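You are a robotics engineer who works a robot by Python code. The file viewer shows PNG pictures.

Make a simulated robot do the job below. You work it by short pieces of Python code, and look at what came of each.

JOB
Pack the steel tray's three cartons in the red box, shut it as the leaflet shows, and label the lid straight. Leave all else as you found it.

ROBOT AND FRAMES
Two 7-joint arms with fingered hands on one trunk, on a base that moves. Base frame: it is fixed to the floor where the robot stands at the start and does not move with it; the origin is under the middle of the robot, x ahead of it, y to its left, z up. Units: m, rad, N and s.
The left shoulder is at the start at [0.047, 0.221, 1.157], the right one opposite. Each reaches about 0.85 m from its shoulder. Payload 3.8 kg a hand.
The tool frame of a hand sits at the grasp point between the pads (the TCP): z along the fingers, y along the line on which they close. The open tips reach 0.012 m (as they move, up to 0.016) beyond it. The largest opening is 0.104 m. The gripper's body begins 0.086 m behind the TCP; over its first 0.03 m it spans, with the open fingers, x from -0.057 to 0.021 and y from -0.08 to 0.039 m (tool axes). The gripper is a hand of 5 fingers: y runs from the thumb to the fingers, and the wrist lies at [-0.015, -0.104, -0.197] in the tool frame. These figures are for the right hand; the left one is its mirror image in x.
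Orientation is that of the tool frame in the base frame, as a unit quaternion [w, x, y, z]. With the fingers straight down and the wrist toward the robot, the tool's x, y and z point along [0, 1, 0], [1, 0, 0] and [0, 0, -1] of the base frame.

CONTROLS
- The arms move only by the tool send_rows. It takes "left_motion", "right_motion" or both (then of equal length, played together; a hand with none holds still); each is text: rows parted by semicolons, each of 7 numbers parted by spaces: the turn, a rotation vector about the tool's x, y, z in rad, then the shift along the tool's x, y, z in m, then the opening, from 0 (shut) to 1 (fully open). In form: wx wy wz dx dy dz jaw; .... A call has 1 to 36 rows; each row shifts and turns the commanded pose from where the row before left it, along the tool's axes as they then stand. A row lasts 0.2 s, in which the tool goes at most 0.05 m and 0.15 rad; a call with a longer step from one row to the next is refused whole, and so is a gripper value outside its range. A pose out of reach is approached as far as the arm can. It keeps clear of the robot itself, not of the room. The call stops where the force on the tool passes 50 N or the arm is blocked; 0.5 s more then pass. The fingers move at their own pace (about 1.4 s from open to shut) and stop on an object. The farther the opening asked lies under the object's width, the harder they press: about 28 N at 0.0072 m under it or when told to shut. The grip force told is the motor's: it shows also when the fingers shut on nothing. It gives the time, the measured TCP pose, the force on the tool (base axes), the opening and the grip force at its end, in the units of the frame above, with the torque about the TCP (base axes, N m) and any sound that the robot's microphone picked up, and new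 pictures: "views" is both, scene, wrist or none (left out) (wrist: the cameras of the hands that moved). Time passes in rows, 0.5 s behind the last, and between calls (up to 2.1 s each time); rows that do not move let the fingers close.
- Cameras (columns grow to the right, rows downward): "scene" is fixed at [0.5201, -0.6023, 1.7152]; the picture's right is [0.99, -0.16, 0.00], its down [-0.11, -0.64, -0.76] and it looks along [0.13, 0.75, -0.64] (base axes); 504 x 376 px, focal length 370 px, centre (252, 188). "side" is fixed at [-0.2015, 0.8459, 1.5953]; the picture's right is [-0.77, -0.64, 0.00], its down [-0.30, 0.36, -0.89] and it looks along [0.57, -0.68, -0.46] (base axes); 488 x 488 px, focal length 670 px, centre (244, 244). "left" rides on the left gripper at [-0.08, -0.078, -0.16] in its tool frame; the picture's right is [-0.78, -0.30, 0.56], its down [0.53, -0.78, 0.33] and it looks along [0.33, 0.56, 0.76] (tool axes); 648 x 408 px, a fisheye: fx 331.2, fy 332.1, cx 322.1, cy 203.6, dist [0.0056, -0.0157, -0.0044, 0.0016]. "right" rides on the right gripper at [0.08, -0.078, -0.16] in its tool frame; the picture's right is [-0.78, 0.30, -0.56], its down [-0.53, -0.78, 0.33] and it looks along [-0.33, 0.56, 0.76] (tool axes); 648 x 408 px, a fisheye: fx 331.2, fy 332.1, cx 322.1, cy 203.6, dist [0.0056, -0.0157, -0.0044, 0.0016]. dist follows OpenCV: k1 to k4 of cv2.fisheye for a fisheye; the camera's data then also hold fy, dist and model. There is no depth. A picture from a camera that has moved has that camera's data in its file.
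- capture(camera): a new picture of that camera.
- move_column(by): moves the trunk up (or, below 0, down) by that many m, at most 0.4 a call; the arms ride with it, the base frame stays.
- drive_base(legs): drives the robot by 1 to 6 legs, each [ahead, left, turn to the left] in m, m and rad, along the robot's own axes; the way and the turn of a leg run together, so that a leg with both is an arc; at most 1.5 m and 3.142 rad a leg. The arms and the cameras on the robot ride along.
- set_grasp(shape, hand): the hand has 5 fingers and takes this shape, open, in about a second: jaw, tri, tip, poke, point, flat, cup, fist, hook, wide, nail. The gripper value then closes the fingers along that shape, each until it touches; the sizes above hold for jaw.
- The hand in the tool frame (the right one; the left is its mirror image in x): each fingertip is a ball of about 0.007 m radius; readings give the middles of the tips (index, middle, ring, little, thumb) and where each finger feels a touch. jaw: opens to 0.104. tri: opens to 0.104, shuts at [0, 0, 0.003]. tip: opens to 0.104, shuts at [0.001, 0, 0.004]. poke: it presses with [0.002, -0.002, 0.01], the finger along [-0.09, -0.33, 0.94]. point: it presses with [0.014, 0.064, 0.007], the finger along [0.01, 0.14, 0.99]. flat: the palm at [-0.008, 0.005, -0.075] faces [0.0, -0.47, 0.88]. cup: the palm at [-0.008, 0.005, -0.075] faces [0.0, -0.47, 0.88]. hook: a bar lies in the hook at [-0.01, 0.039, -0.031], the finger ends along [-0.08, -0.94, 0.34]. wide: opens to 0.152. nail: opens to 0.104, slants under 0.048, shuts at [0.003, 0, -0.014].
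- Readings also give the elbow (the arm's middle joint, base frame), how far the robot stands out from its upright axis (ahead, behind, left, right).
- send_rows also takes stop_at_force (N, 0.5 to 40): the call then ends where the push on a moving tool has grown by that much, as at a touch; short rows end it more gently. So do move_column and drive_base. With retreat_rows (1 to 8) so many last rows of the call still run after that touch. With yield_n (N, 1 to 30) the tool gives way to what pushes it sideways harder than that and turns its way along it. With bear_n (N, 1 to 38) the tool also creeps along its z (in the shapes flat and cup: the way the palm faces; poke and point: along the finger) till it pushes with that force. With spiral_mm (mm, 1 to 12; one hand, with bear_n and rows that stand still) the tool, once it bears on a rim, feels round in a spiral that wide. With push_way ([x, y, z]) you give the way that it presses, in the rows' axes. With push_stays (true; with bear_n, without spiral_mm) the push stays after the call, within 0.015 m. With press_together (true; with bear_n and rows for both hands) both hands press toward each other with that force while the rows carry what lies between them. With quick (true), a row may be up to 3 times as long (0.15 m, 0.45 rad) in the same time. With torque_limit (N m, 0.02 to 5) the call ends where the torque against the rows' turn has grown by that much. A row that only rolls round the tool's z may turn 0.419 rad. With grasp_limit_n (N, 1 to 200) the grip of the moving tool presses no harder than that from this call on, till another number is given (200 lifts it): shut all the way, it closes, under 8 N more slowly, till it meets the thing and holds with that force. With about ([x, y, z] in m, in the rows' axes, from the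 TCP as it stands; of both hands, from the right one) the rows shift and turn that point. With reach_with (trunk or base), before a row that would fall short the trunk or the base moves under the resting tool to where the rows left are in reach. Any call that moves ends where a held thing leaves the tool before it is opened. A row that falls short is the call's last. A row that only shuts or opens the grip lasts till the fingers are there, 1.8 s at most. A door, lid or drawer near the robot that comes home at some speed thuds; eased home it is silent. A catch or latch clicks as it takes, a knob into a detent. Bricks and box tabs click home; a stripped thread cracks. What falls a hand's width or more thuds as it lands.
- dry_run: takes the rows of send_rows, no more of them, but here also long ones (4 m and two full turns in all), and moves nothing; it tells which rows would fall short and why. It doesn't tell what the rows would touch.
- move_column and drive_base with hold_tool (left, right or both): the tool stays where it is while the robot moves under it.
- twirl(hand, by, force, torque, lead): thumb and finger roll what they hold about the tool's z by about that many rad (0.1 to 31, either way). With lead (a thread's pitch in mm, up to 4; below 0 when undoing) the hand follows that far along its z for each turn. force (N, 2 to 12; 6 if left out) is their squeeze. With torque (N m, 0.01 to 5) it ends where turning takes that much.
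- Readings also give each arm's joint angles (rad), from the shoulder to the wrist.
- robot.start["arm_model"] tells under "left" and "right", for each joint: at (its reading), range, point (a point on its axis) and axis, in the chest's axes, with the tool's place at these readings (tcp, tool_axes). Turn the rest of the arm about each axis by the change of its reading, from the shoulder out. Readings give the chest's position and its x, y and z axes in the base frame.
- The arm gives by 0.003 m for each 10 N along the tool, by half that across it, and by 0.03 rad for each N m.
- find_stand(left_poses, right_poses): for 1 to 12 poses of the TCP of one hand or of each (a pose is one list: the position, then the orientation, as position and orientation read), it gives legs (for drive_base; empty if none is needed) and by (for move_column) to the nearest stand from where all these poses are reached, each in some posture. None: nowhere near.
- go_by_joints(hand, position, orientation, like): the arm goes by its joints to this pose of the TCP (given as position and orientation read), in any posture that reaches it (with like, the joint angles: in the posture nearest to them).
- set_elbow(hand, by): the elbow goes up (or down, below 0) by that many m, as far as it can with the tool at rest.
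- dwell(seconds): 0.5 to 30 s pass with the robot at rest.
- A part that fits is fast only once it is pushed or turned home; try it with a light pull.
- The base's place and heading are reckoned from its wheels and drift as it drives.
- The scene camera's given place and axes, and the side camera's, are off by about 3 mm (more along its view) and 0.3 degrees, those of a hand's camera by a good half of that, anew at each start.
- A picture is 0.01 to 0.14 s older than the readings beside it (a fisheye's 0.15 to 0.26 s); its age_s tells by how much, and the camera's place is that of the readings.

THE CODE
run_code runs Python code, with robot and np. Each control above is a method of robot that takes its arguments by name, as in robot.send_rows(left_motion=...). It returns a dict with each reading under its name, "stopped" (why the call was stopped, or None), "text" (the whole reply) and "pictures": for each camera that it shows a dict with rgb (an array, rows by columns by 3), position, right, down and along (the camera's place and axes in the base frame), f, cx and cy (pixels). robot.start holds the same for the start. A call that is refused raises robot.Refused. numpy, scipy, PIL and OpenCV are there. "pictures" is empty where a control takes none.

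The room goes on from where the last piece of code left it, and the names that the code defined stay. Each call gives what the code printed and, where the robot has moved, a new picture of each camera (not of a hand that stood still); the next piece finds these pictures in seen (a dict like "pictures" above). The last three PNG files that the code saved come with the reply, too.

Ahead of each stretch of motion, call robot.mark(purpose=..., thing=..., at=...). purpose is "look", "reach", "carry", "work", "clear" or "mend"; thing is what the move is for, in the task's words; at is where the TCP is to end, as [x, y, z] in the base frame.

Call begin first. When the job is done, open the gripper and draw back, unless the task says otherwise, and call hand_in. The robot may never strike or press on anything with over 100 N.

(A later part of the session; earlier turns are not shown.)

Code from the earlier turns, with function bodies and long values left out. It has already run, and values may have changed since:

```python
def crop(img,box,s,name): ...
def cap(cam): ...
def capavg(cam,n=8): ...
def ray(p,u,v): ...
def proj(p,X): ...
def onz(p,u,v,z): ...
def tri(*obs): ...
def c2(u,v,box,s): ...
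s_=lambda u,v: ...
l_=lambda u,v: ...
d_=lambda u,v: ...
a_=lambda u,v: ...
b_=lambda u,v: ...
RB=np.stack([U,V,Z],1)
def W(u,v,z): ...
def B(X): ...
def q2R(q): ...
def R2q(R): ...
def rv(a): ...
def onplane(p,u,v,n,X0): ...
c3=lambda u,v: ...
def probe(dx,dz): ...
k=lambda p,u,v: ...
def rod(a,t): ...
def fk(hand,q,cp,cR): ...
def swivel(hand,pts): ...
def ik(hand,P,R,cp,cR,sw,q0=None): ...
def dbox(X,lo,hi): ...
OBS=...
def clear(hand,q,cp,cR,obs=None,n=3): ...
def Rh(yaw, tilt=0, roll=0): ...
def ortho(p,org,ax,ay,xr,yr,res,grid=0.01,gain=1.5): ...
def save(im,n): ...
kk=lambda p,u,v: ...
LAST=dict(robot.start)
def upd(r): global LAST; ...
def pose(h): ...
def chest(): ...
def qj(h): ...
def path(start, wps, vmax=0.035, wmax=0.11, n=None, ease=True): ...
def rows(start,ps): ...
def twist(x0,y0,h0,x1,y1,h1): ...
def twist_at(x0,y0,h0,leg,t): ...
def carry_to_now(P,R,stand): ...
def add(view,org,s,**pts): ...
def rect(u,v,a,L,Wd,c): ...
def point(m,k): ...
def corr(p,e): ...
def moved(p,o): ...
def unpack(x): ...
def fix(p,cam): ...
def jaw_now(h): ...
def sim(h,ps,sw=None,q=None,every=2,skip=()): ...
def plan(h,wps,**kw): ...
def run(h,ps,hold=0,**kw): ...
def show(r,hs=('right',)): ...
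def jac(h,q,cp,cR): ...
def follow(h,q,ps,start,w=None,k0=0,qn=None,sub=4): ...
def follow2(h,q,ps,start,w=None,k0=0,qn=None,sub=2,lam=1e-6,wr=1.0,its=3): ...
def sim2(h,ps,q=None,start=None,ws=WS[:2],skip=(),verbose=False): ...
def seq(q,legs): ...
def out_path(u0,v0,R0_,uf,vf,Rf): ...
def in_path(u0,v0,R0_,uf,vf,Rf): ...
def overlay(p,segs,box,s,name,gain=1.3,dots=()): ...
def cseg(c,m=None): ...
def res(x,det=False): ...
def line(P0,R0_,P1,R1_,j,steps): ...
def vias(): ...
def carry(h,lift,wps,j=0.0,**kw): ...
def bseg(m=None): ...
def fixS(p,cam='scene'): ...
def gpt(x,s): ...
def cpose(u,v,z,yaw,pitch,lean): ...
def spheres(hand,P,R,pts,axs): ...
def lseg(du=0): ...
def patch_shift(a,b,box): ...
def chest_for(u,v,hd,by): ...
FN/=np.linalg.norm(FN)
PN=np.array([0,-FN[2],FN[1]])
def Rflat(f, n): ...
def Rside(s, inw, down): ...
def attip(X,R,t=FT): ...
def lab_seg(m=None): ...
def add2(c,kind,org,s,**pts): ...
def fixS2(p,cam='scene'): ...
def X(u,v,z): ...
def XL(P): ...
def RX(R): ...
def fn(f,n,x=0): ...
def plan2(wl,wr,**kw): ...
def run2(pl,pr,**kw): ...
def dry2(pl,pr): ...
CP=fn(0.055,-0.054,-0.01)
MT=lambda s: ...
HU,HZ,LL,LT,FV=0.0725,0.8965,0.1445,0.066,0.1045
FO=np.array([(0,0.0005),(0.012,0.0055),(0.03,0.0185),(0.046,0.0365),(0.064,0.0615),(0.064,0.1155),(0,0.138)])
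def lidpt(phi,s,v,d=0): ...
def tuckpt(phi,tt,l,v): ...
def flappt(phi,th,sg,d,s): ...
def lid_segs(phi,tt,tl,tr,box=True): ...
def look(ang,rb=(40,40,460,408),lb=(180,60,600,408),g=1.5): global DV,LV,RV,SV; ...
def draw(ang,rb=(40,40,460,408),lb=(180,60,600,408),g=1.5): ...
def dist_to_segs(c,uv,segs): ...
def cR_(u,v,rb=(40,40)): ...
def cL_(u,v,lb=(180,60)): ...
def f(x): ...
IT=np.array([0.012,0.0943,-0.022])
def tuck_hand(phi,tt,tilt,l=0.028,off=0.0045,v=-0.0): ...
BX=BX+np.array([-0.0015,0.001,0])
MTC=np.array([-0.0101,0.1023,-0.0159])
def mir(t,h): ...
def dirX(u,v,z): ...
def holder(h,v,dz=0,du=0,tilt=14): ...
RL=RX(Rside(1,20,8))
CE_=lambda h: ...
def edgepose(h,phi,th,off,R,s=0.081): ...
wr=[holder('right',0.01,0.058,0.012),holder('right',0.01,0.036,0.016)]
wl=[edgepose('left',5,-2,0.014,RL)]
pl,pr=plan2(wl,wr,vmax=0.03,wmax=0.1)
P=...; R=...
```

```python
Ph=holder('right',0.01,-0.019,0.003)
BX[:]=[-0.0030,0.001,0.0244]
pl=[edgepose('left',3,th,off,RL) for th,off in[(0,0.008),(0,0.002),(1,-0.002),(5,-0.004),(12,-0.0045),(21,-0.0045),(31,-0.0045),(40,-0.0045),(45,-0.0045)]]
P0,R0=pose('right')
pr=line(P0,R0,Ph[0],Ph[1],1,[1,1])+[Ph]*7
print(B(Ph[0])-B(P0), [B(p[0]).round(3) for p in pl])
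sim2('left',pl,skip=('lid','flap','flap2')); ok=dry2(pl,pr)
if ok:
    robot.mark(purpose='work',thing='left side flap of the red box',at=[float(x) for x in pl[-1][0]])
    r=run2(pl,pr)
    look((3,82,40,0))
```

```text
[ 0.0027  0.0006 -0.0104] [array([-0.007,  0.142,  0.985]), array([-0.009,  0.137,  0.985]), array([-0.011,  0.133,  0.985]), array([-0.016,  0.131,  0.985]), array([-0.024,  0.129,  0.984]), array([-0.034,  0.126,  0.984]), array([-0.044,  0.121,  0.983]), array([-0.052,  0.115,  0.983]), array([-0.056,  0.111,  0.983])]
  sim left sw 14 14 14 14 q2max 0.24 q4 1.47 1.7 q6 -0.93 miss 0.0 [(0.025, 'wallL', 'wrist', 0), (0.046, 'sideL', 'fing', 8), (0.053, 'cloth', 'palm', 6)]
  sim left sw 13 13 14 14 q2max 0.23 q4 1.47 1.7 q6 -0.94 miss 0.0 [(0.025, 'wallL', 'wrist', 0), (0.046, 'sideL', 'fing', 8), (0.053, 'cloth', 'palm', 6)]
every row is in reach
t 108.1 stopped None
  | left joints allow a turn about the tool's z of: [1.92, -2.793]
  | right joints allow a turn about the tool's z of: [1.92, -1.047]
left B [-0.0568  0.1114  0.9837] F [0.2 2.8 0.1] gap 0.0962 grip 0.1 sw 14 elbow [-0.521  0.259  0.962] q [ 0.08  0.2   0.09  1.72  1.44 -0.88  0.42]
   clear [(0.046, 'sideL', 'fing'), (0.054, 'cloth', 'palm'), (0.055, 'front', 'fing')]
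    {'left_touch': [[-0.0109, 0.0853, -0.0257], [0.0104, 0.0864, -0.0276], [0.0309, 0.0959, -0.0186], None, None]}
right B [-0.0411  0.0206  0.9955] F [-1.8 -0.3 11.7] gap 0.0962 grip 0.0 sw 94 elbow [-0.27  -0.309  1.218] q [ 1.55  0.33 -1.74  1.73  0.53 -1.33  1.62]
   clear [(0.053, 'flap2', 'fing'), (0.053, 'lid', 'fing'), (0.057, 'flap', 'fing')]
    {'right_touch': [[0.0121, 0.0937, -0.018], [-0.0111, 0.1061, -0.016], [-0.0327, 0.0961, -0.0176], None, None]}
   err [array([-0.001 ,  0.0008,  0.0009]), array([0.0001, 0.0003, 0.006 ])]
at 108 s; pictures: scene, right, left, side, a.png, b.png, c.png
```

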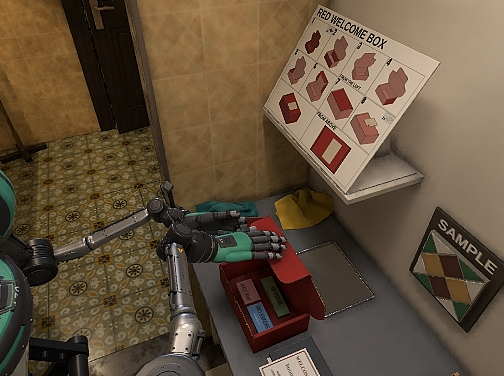

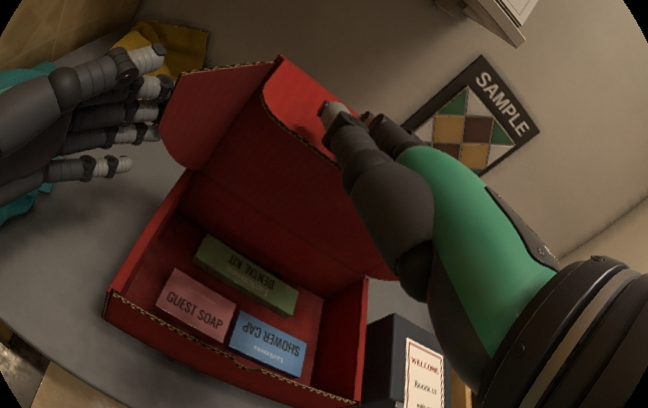

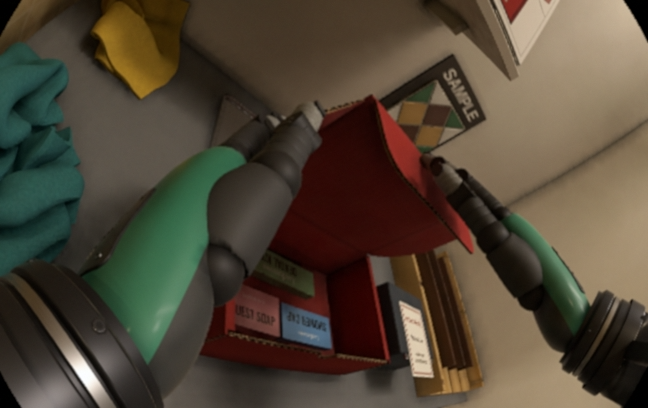

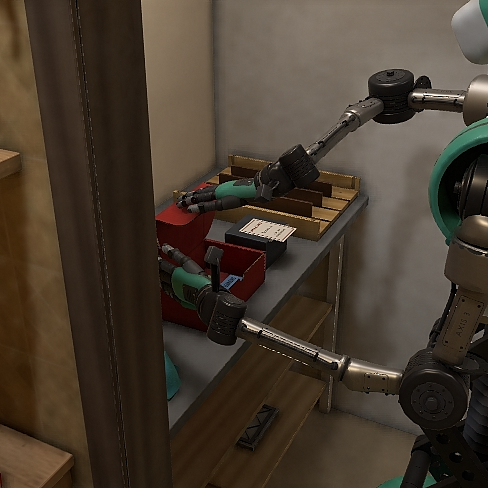

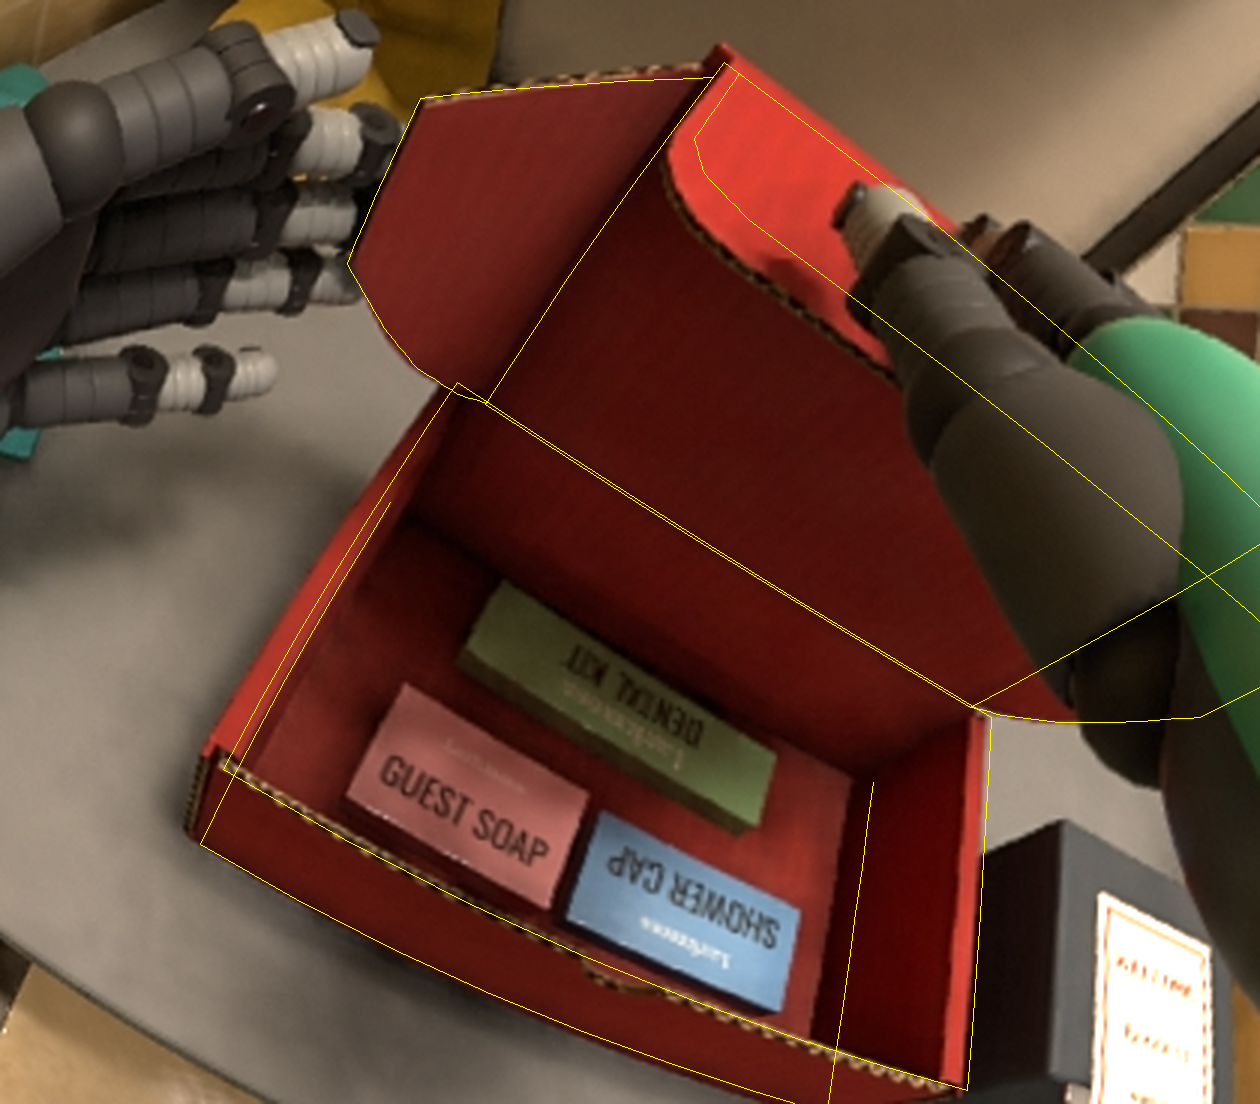

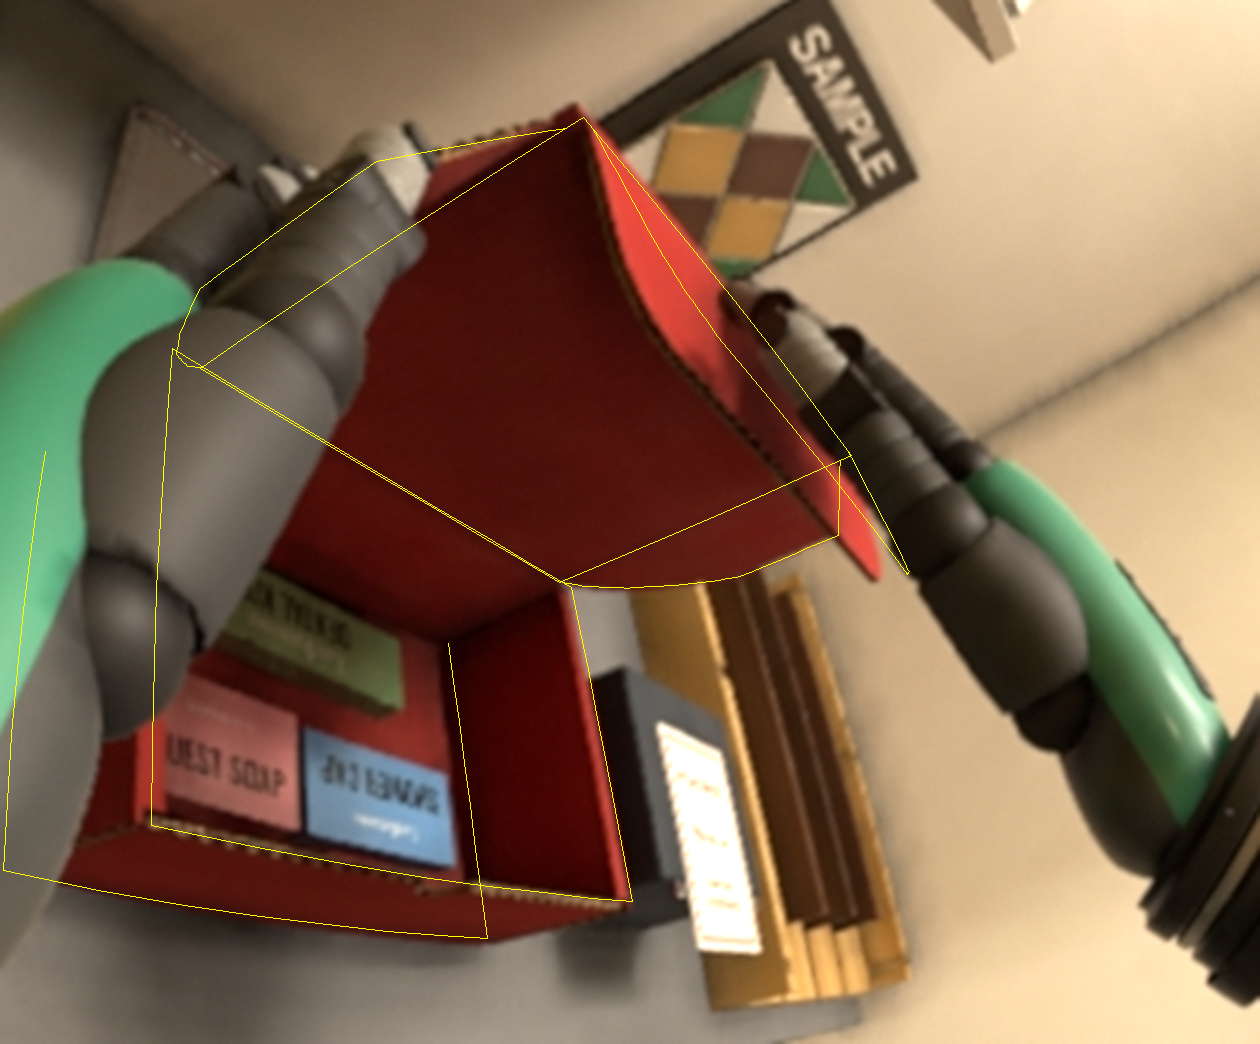

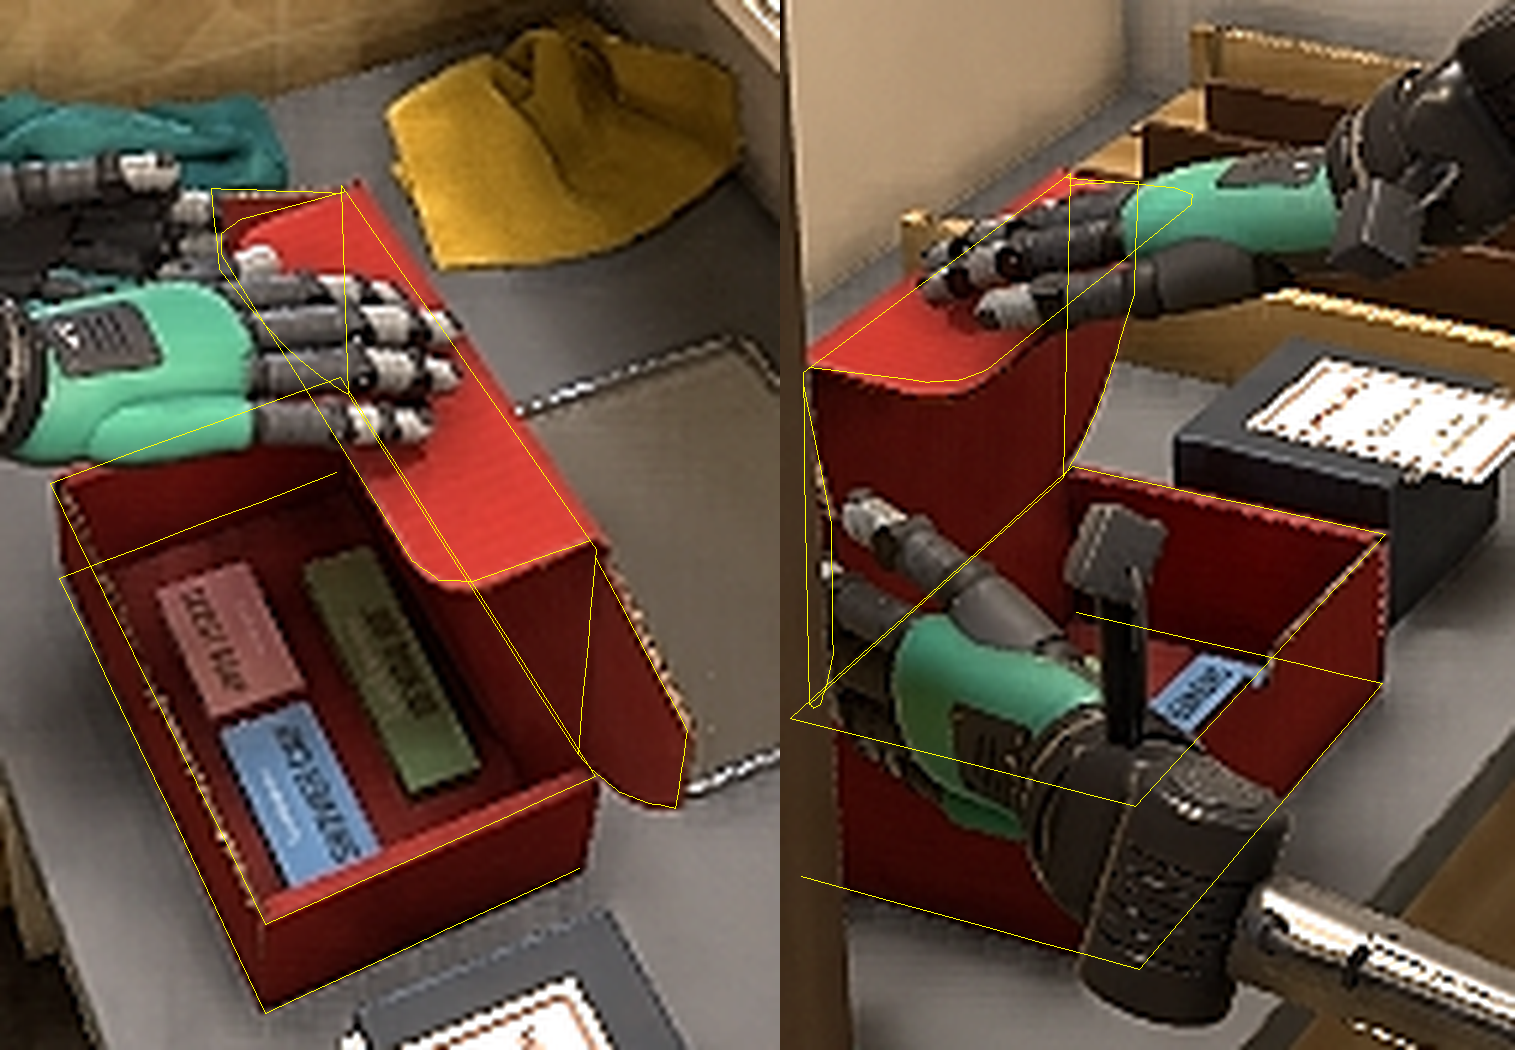

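```python
def facepose(h,phi,th,R,d=0.038,off=0.0055,s=0.066):
    sg=1 if h=='left' else -1; a=np.radians(th)
    pt=lidpt(phi,s,sg*(FV+d*np.cos(a)+off*np.sin(a)),d*np.sin(a)-off*np.cos(a))
    return attip(pt,R,mir(MTC,h))+(1,)
print([XL(p[0]+p[1]@mir(MTC,'left')).round(4) for p in [edgepose('left',3,60,-0.0045,RL),facepose('left',3,60,RL)]])
pl=[edgepose('left',3,54,-0.0045,RL)]+[facepose('left',3,th,RL,off=o) for th,o in[(66,0.006),(80,0.0055),(94,0.0055),(108,0.006),(121,0.0065),(133,0.007),(141,0.0075),(145,0.0075)]]
sim2('left',pl,skip=('lid','flap','flap2'))
t=robot.dry_run(left_motion=rows(pose('left'),pl))['text']; print(t.split('\n')[0])
if t.startswith('every'):
    robot.mark(purpose='work',thing='left side flap of the red box',at=[float(x) for x in pl[-1][0]])
    r=run('left',pl)
    print(np.array(r['right_force'])@RB)
    look((3,90,143,0))
```

```text
[array([0.0367, 0.1286, 0.9608]), array([0.0389, 0.1283, 0.9608])]
  sim left sw 14 10 14 10 q2max 0.2 q4 1.74 1.79 q6 -0.87 miss 0.0 [(0.03, 'sideL', 'fing', 3), (0.031, 'sideL', 'palm', 7), (0.034, 'front', 'fing', 3)]
  sim left sw 13 8 13 8 q2max 0.19 q4 1.74 1.79 q6 -0.87 miss 0.0 [(0.03, 'sideL', 'fing', 3), (0.031, 'sideL', 'palm', 7), (0.034, 'front', 'fing', 3)]
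every row is in reach
t 110.4 stopped None
  | left joints allow a turn about the tool's z of: [2.094, -2.967]
left B [-0.0613  0.0465  0.982 ] F [-1.1  2.1 -0.4] gap 0.0962 grip 0.2 sw 17 elbow [-0.521  0.269  0.96 ] q [ 0.08  0.24 -0.11  1.76  1.37 -0.68  0.52]
   clear [(0.031, 'sideL', 'palm'), (0.035, 'front', 'palm'), (0.069, 'flap', 'fing')]
    {'left_touch': [None, [0.0079, 0.1129, -0.0182], None, None, None]}
   err [-0.0014  0.0001 -0.0005] [ 0.009 -0.002  0.002]
[-1.1553 -0.9567 11.1   ]
at 111 s; pictures: scene, right, left, side, a.png, b.png, c.png
```

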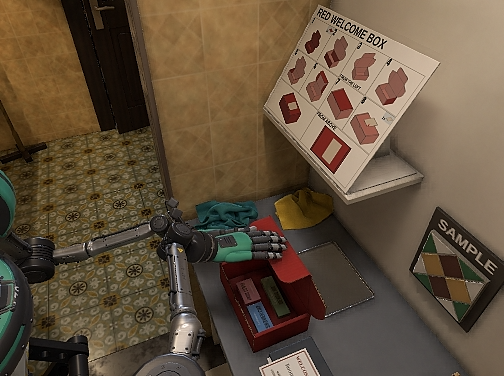

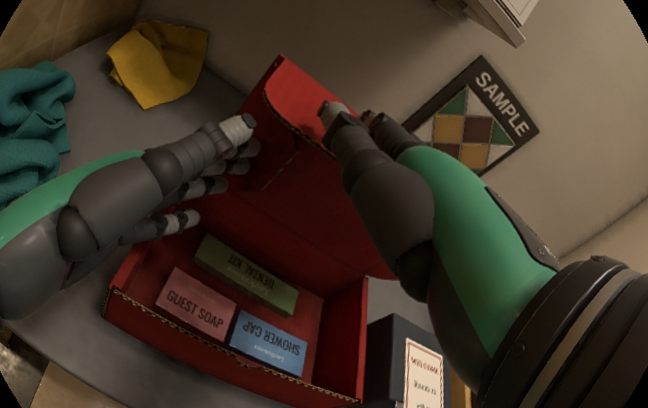

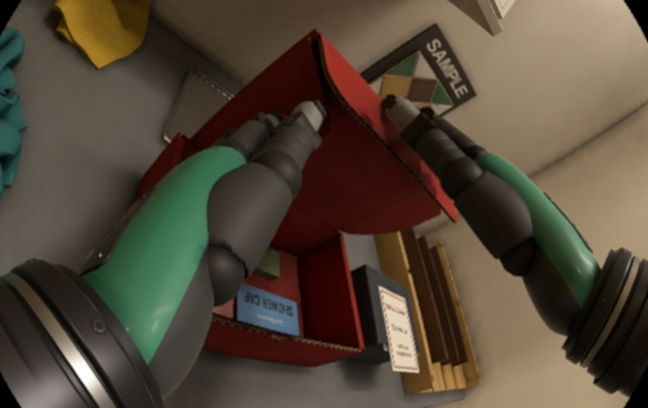

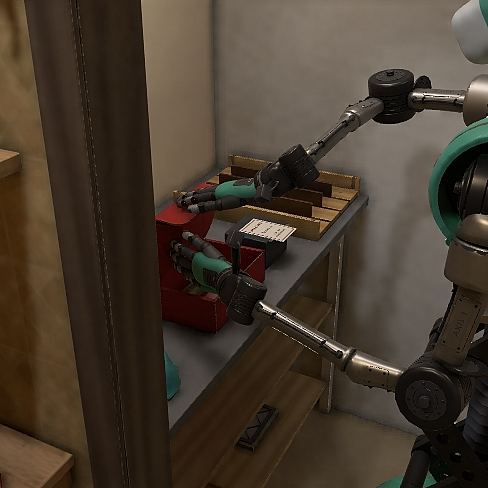

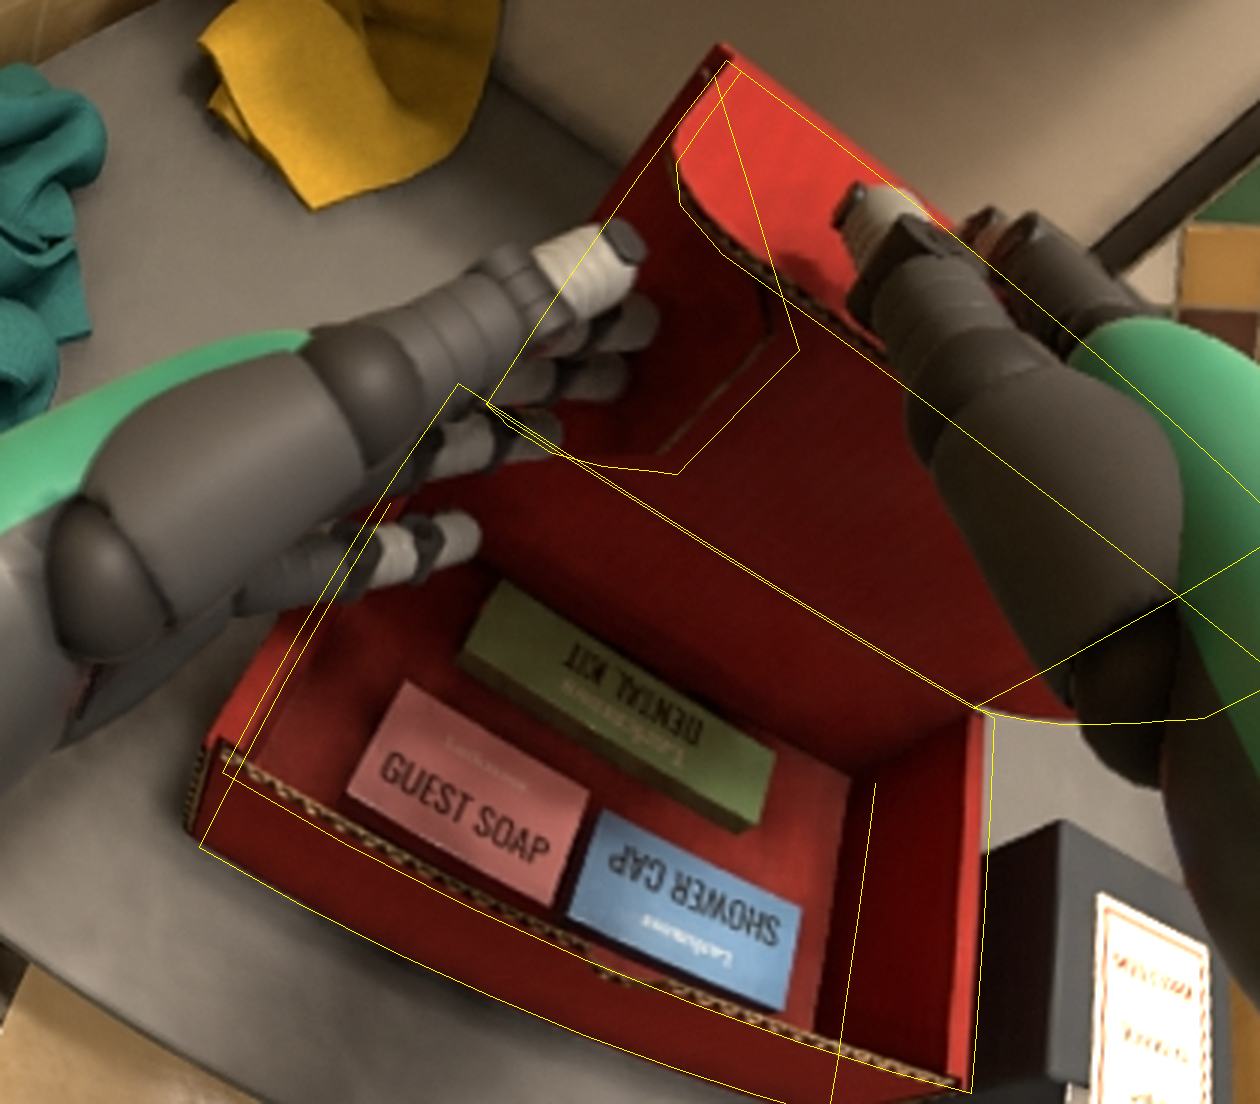

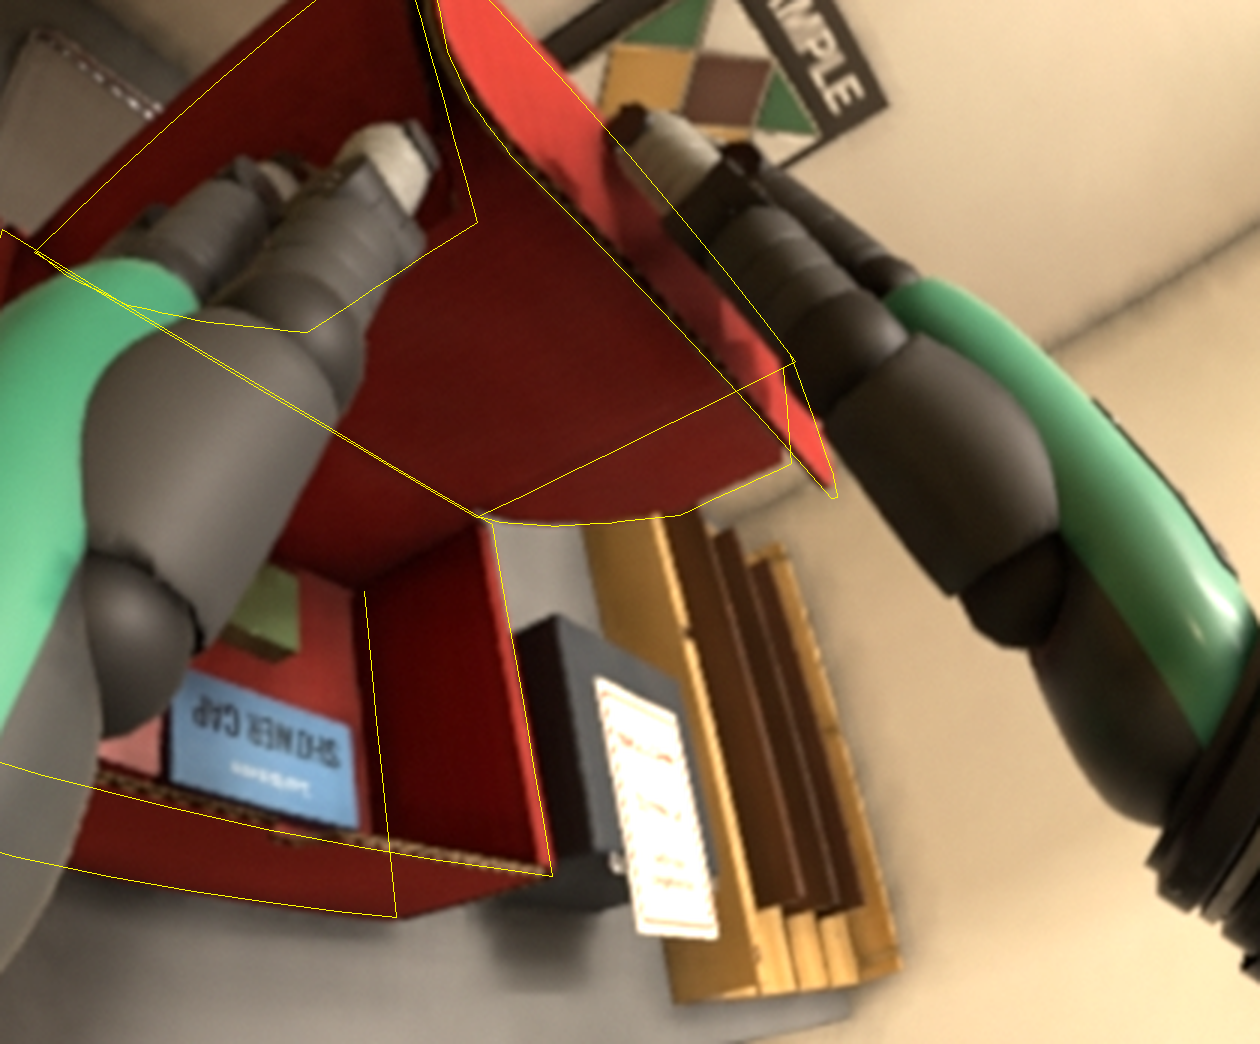

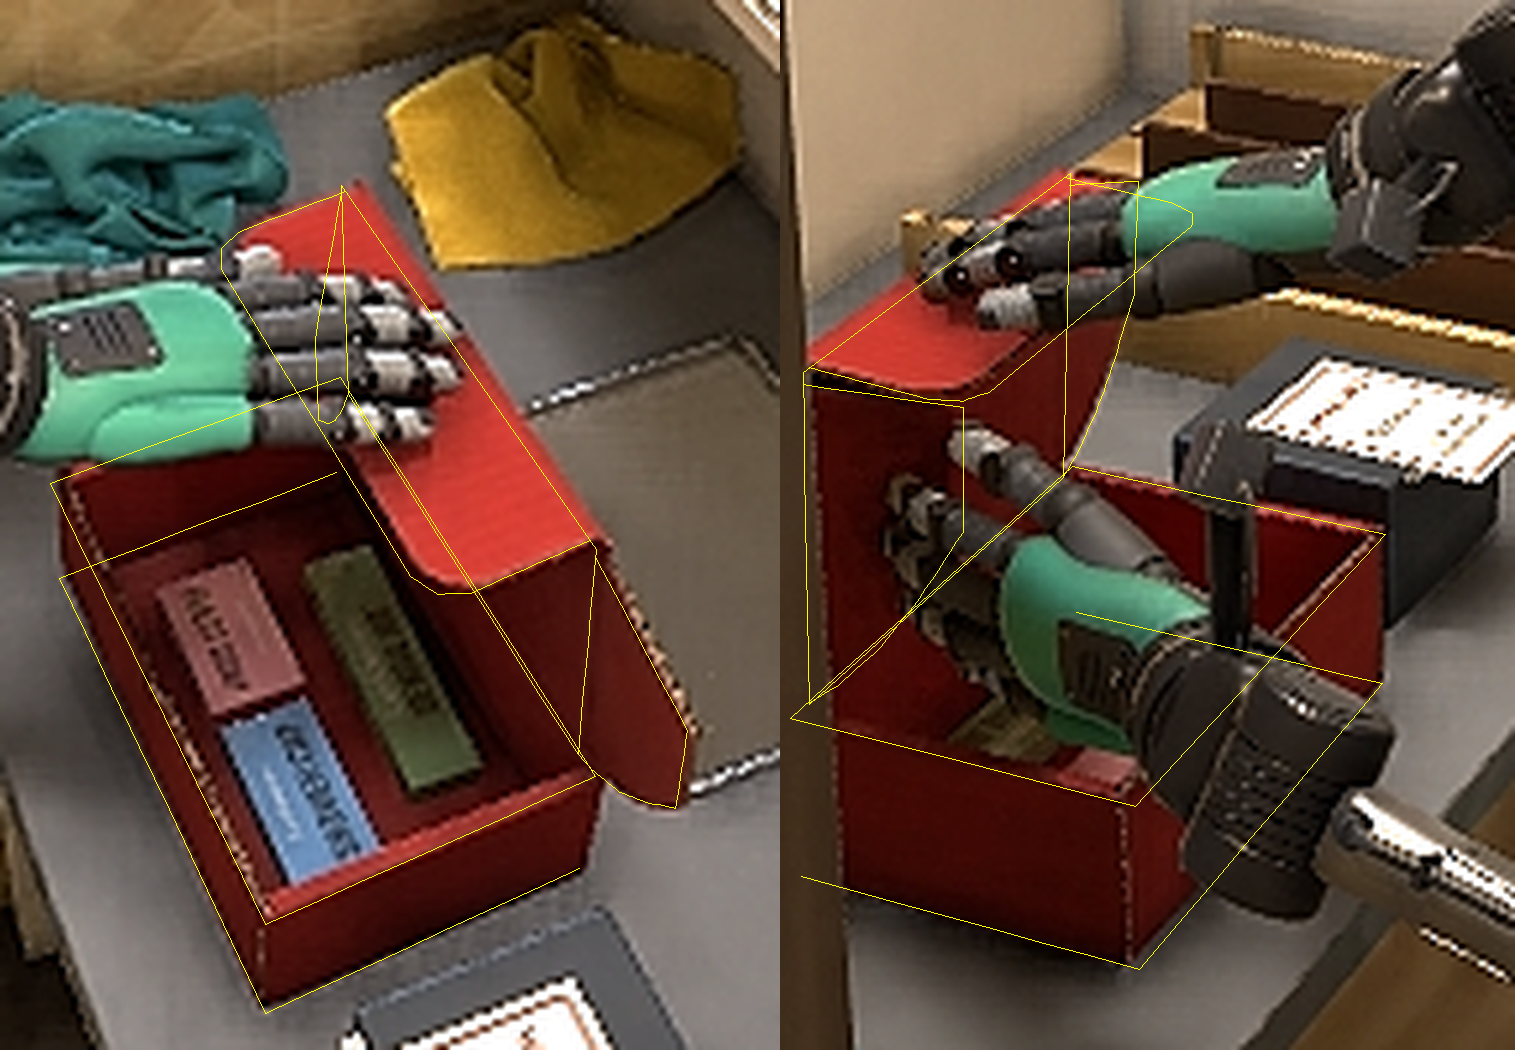

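```python
def fitth(p,sg,px,phi=3,pts=((0.064,0.1155),(0.064,0.0615))):
    ths=np.arange(0,181,0.5); e=[sum(np.linalg.norm(np.ravel(proj(p,flappt(phi,t,sg,d,s)))[:2]-np.array(q)) for (d,s),q in zip(pts,px)) for t in ths]; i=np.argmin(e); return ths[i],e[i]/len(px)
print(fitth(RV,1,[(297.3,153.3),(259,191.7)]))
pl=[facepose('left',3,th,RL,off=o) for th,o in[(132,0.008),(114,0.0085),(96,0.0095),(82,0.011),(74,0.013)]]
robot.mark(purpose='clear',thing='left side flap of the red box',at=[float(x) for x in pl[-1][0]])
r=run('left',pl)
look((3,88,85,0))
```

```text
(np.float64(136.5), np.float64(5.915066286972968))
t 113.0 stopped None
  | left joints allow a turn about the tool's z of: [1.92, -2.793]
left B [-0.0645  0.0939  0.9817] F [-1.   0.1  0.5] gap 0.0962 grip 0.1 sw 21 elbow [-0.526  0.287  0.966] q [ 0.06  0.3  -0.02  1.74  1.5  -0.76  0.46]
   clear [(0.035, 'sideL', 'fing'), (0.042, 'front', 'fing'), (0.054, 'cloth', 'palm')]
   err [ 0.0017 -0.0021 -0.0005] [-0.002  0.006 -0.01 ]
at 113 s; pictures: scene, left, side, a.png, b.png, c.png
```

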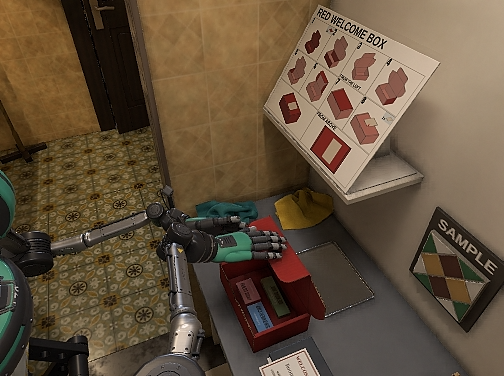

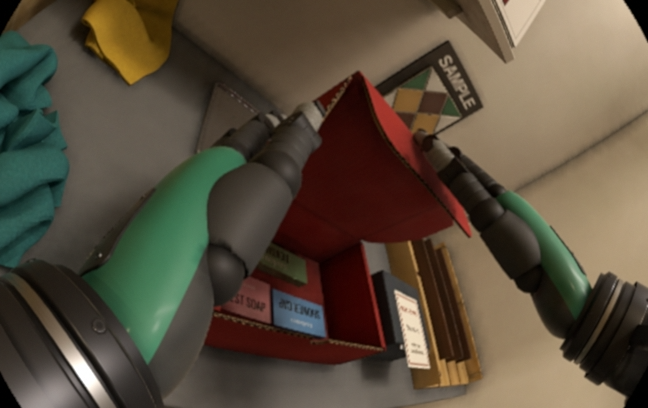

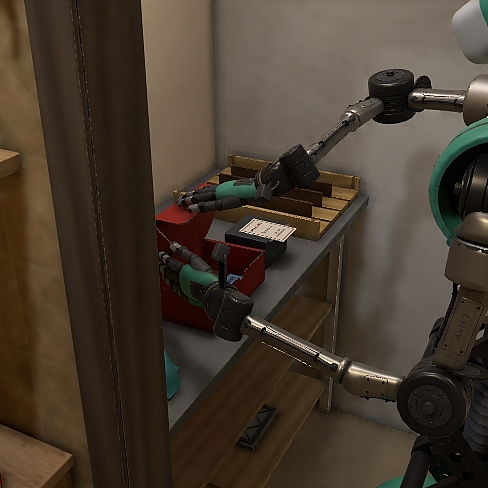

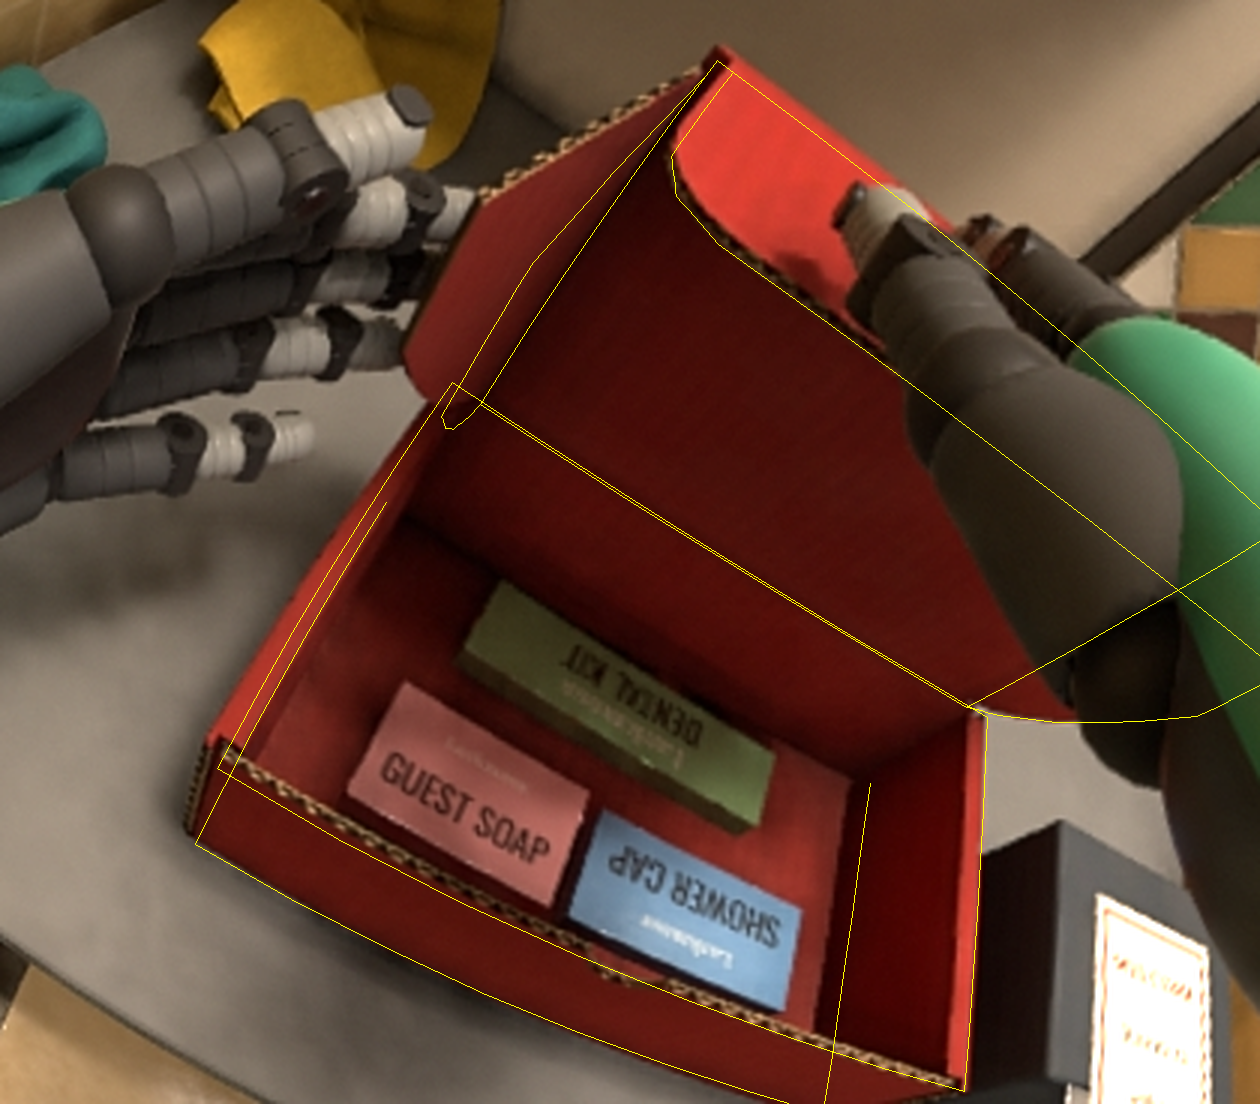

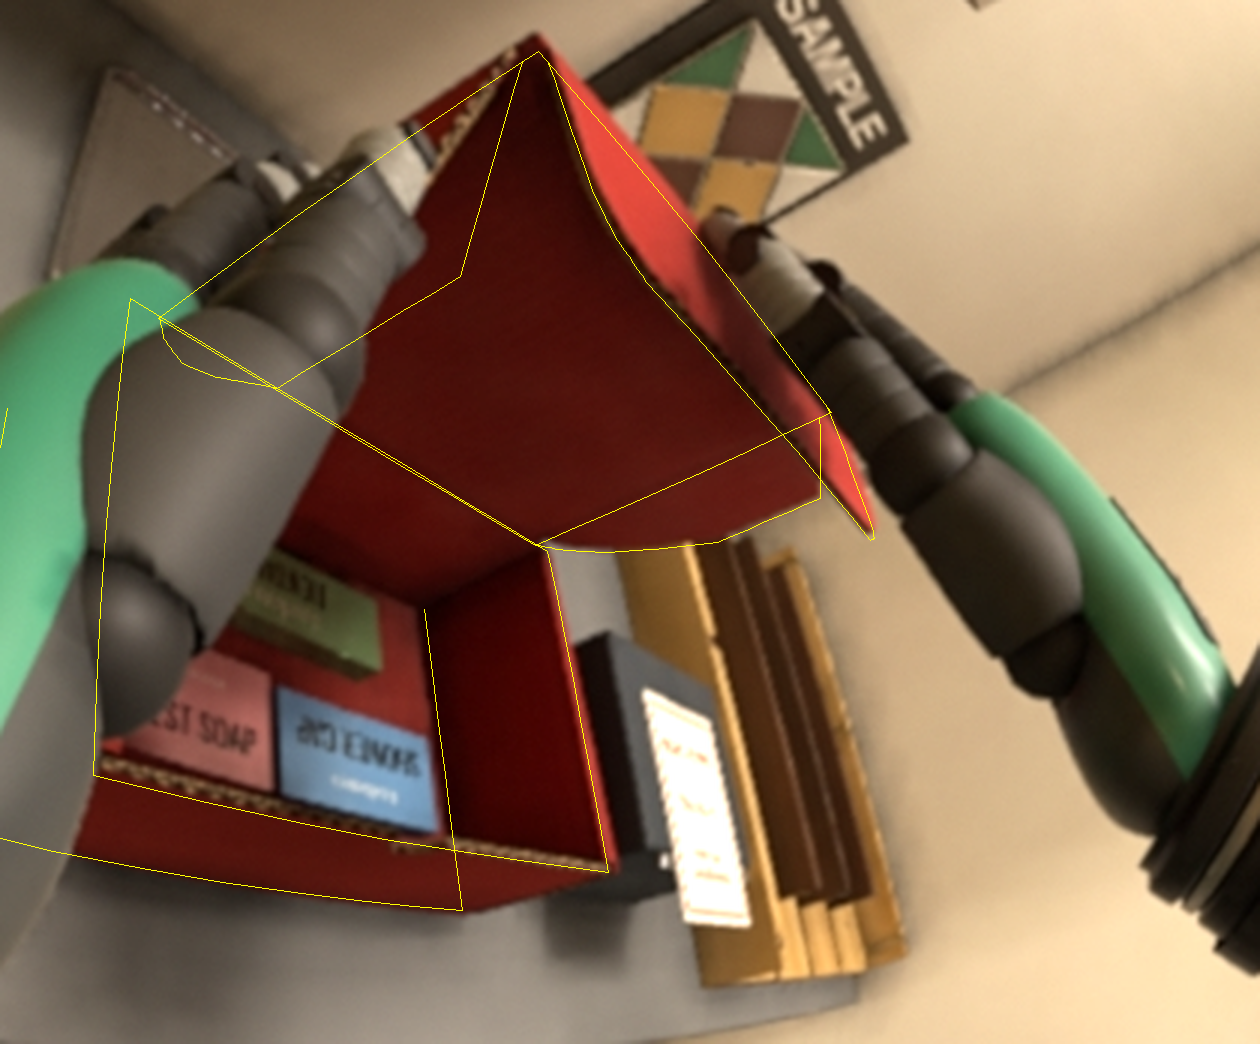

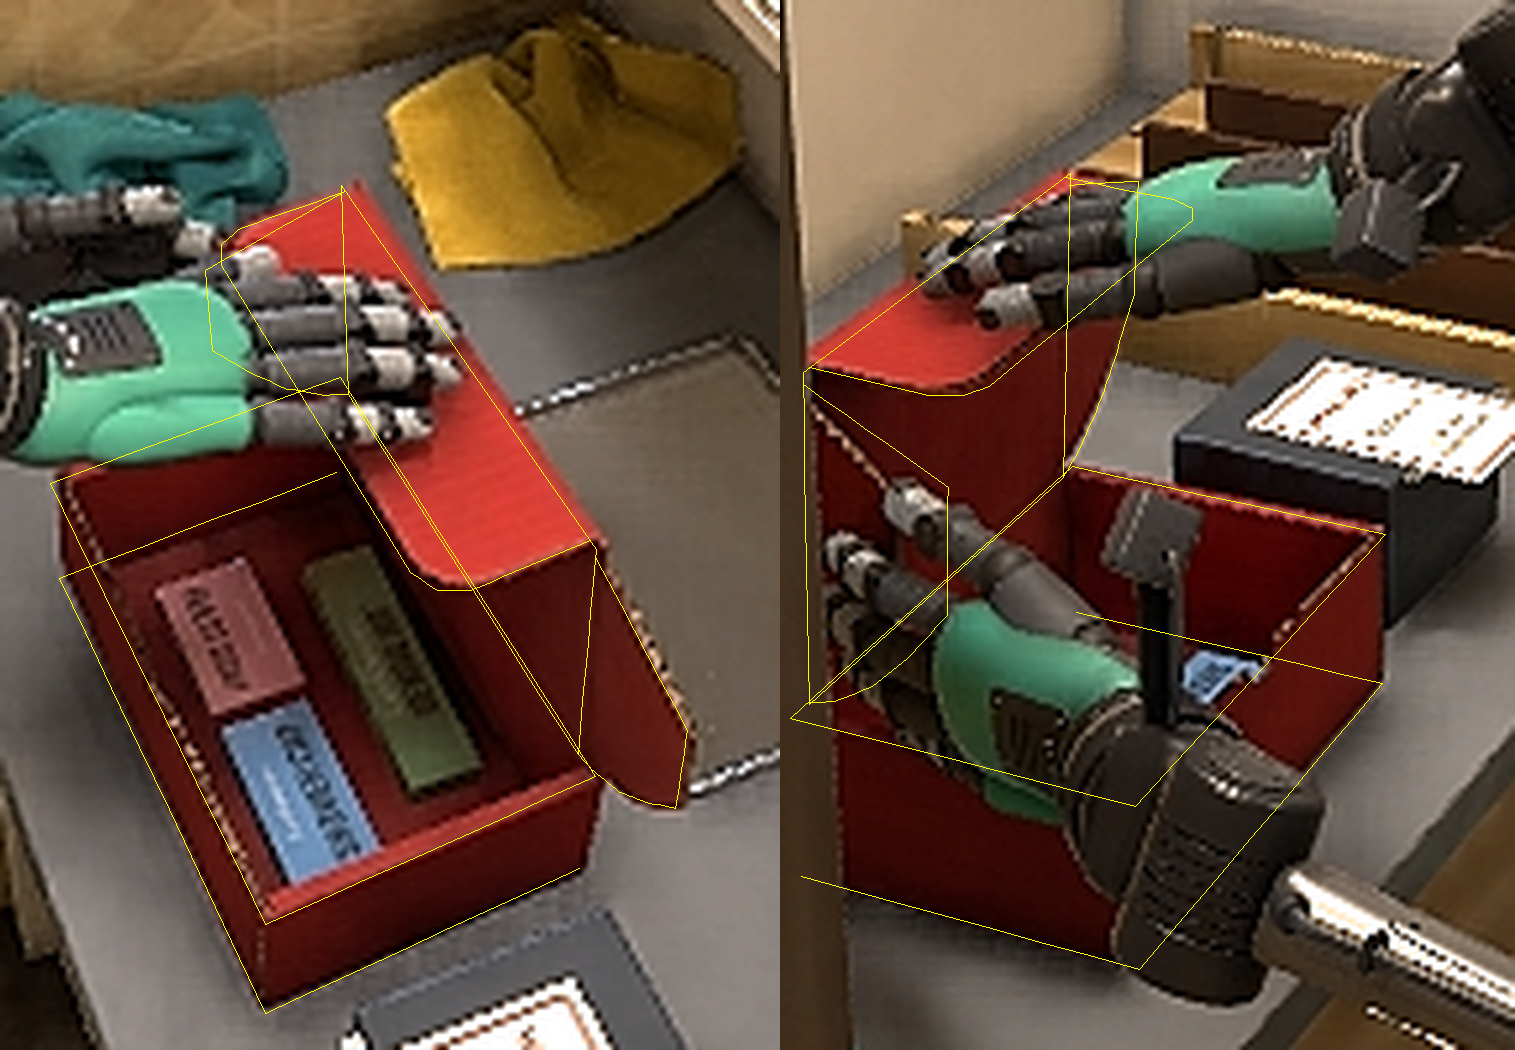

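```python
print(fitth(RV,1,[(480/3+40,205/3+40),(405/3+40,350/3+40)]))
look((3,88,66,0))
print(fitth(RV,1,[(480/3+40,205/3+40),(405/3+40,350/3+40)]))
```

```text
(np.float64(70.5), np.float64(4.895517280019125))
(np.float64(70.5), np.float64(4.895517280019125))
at 113 s; pictures: a.png, b.png, c.png
```

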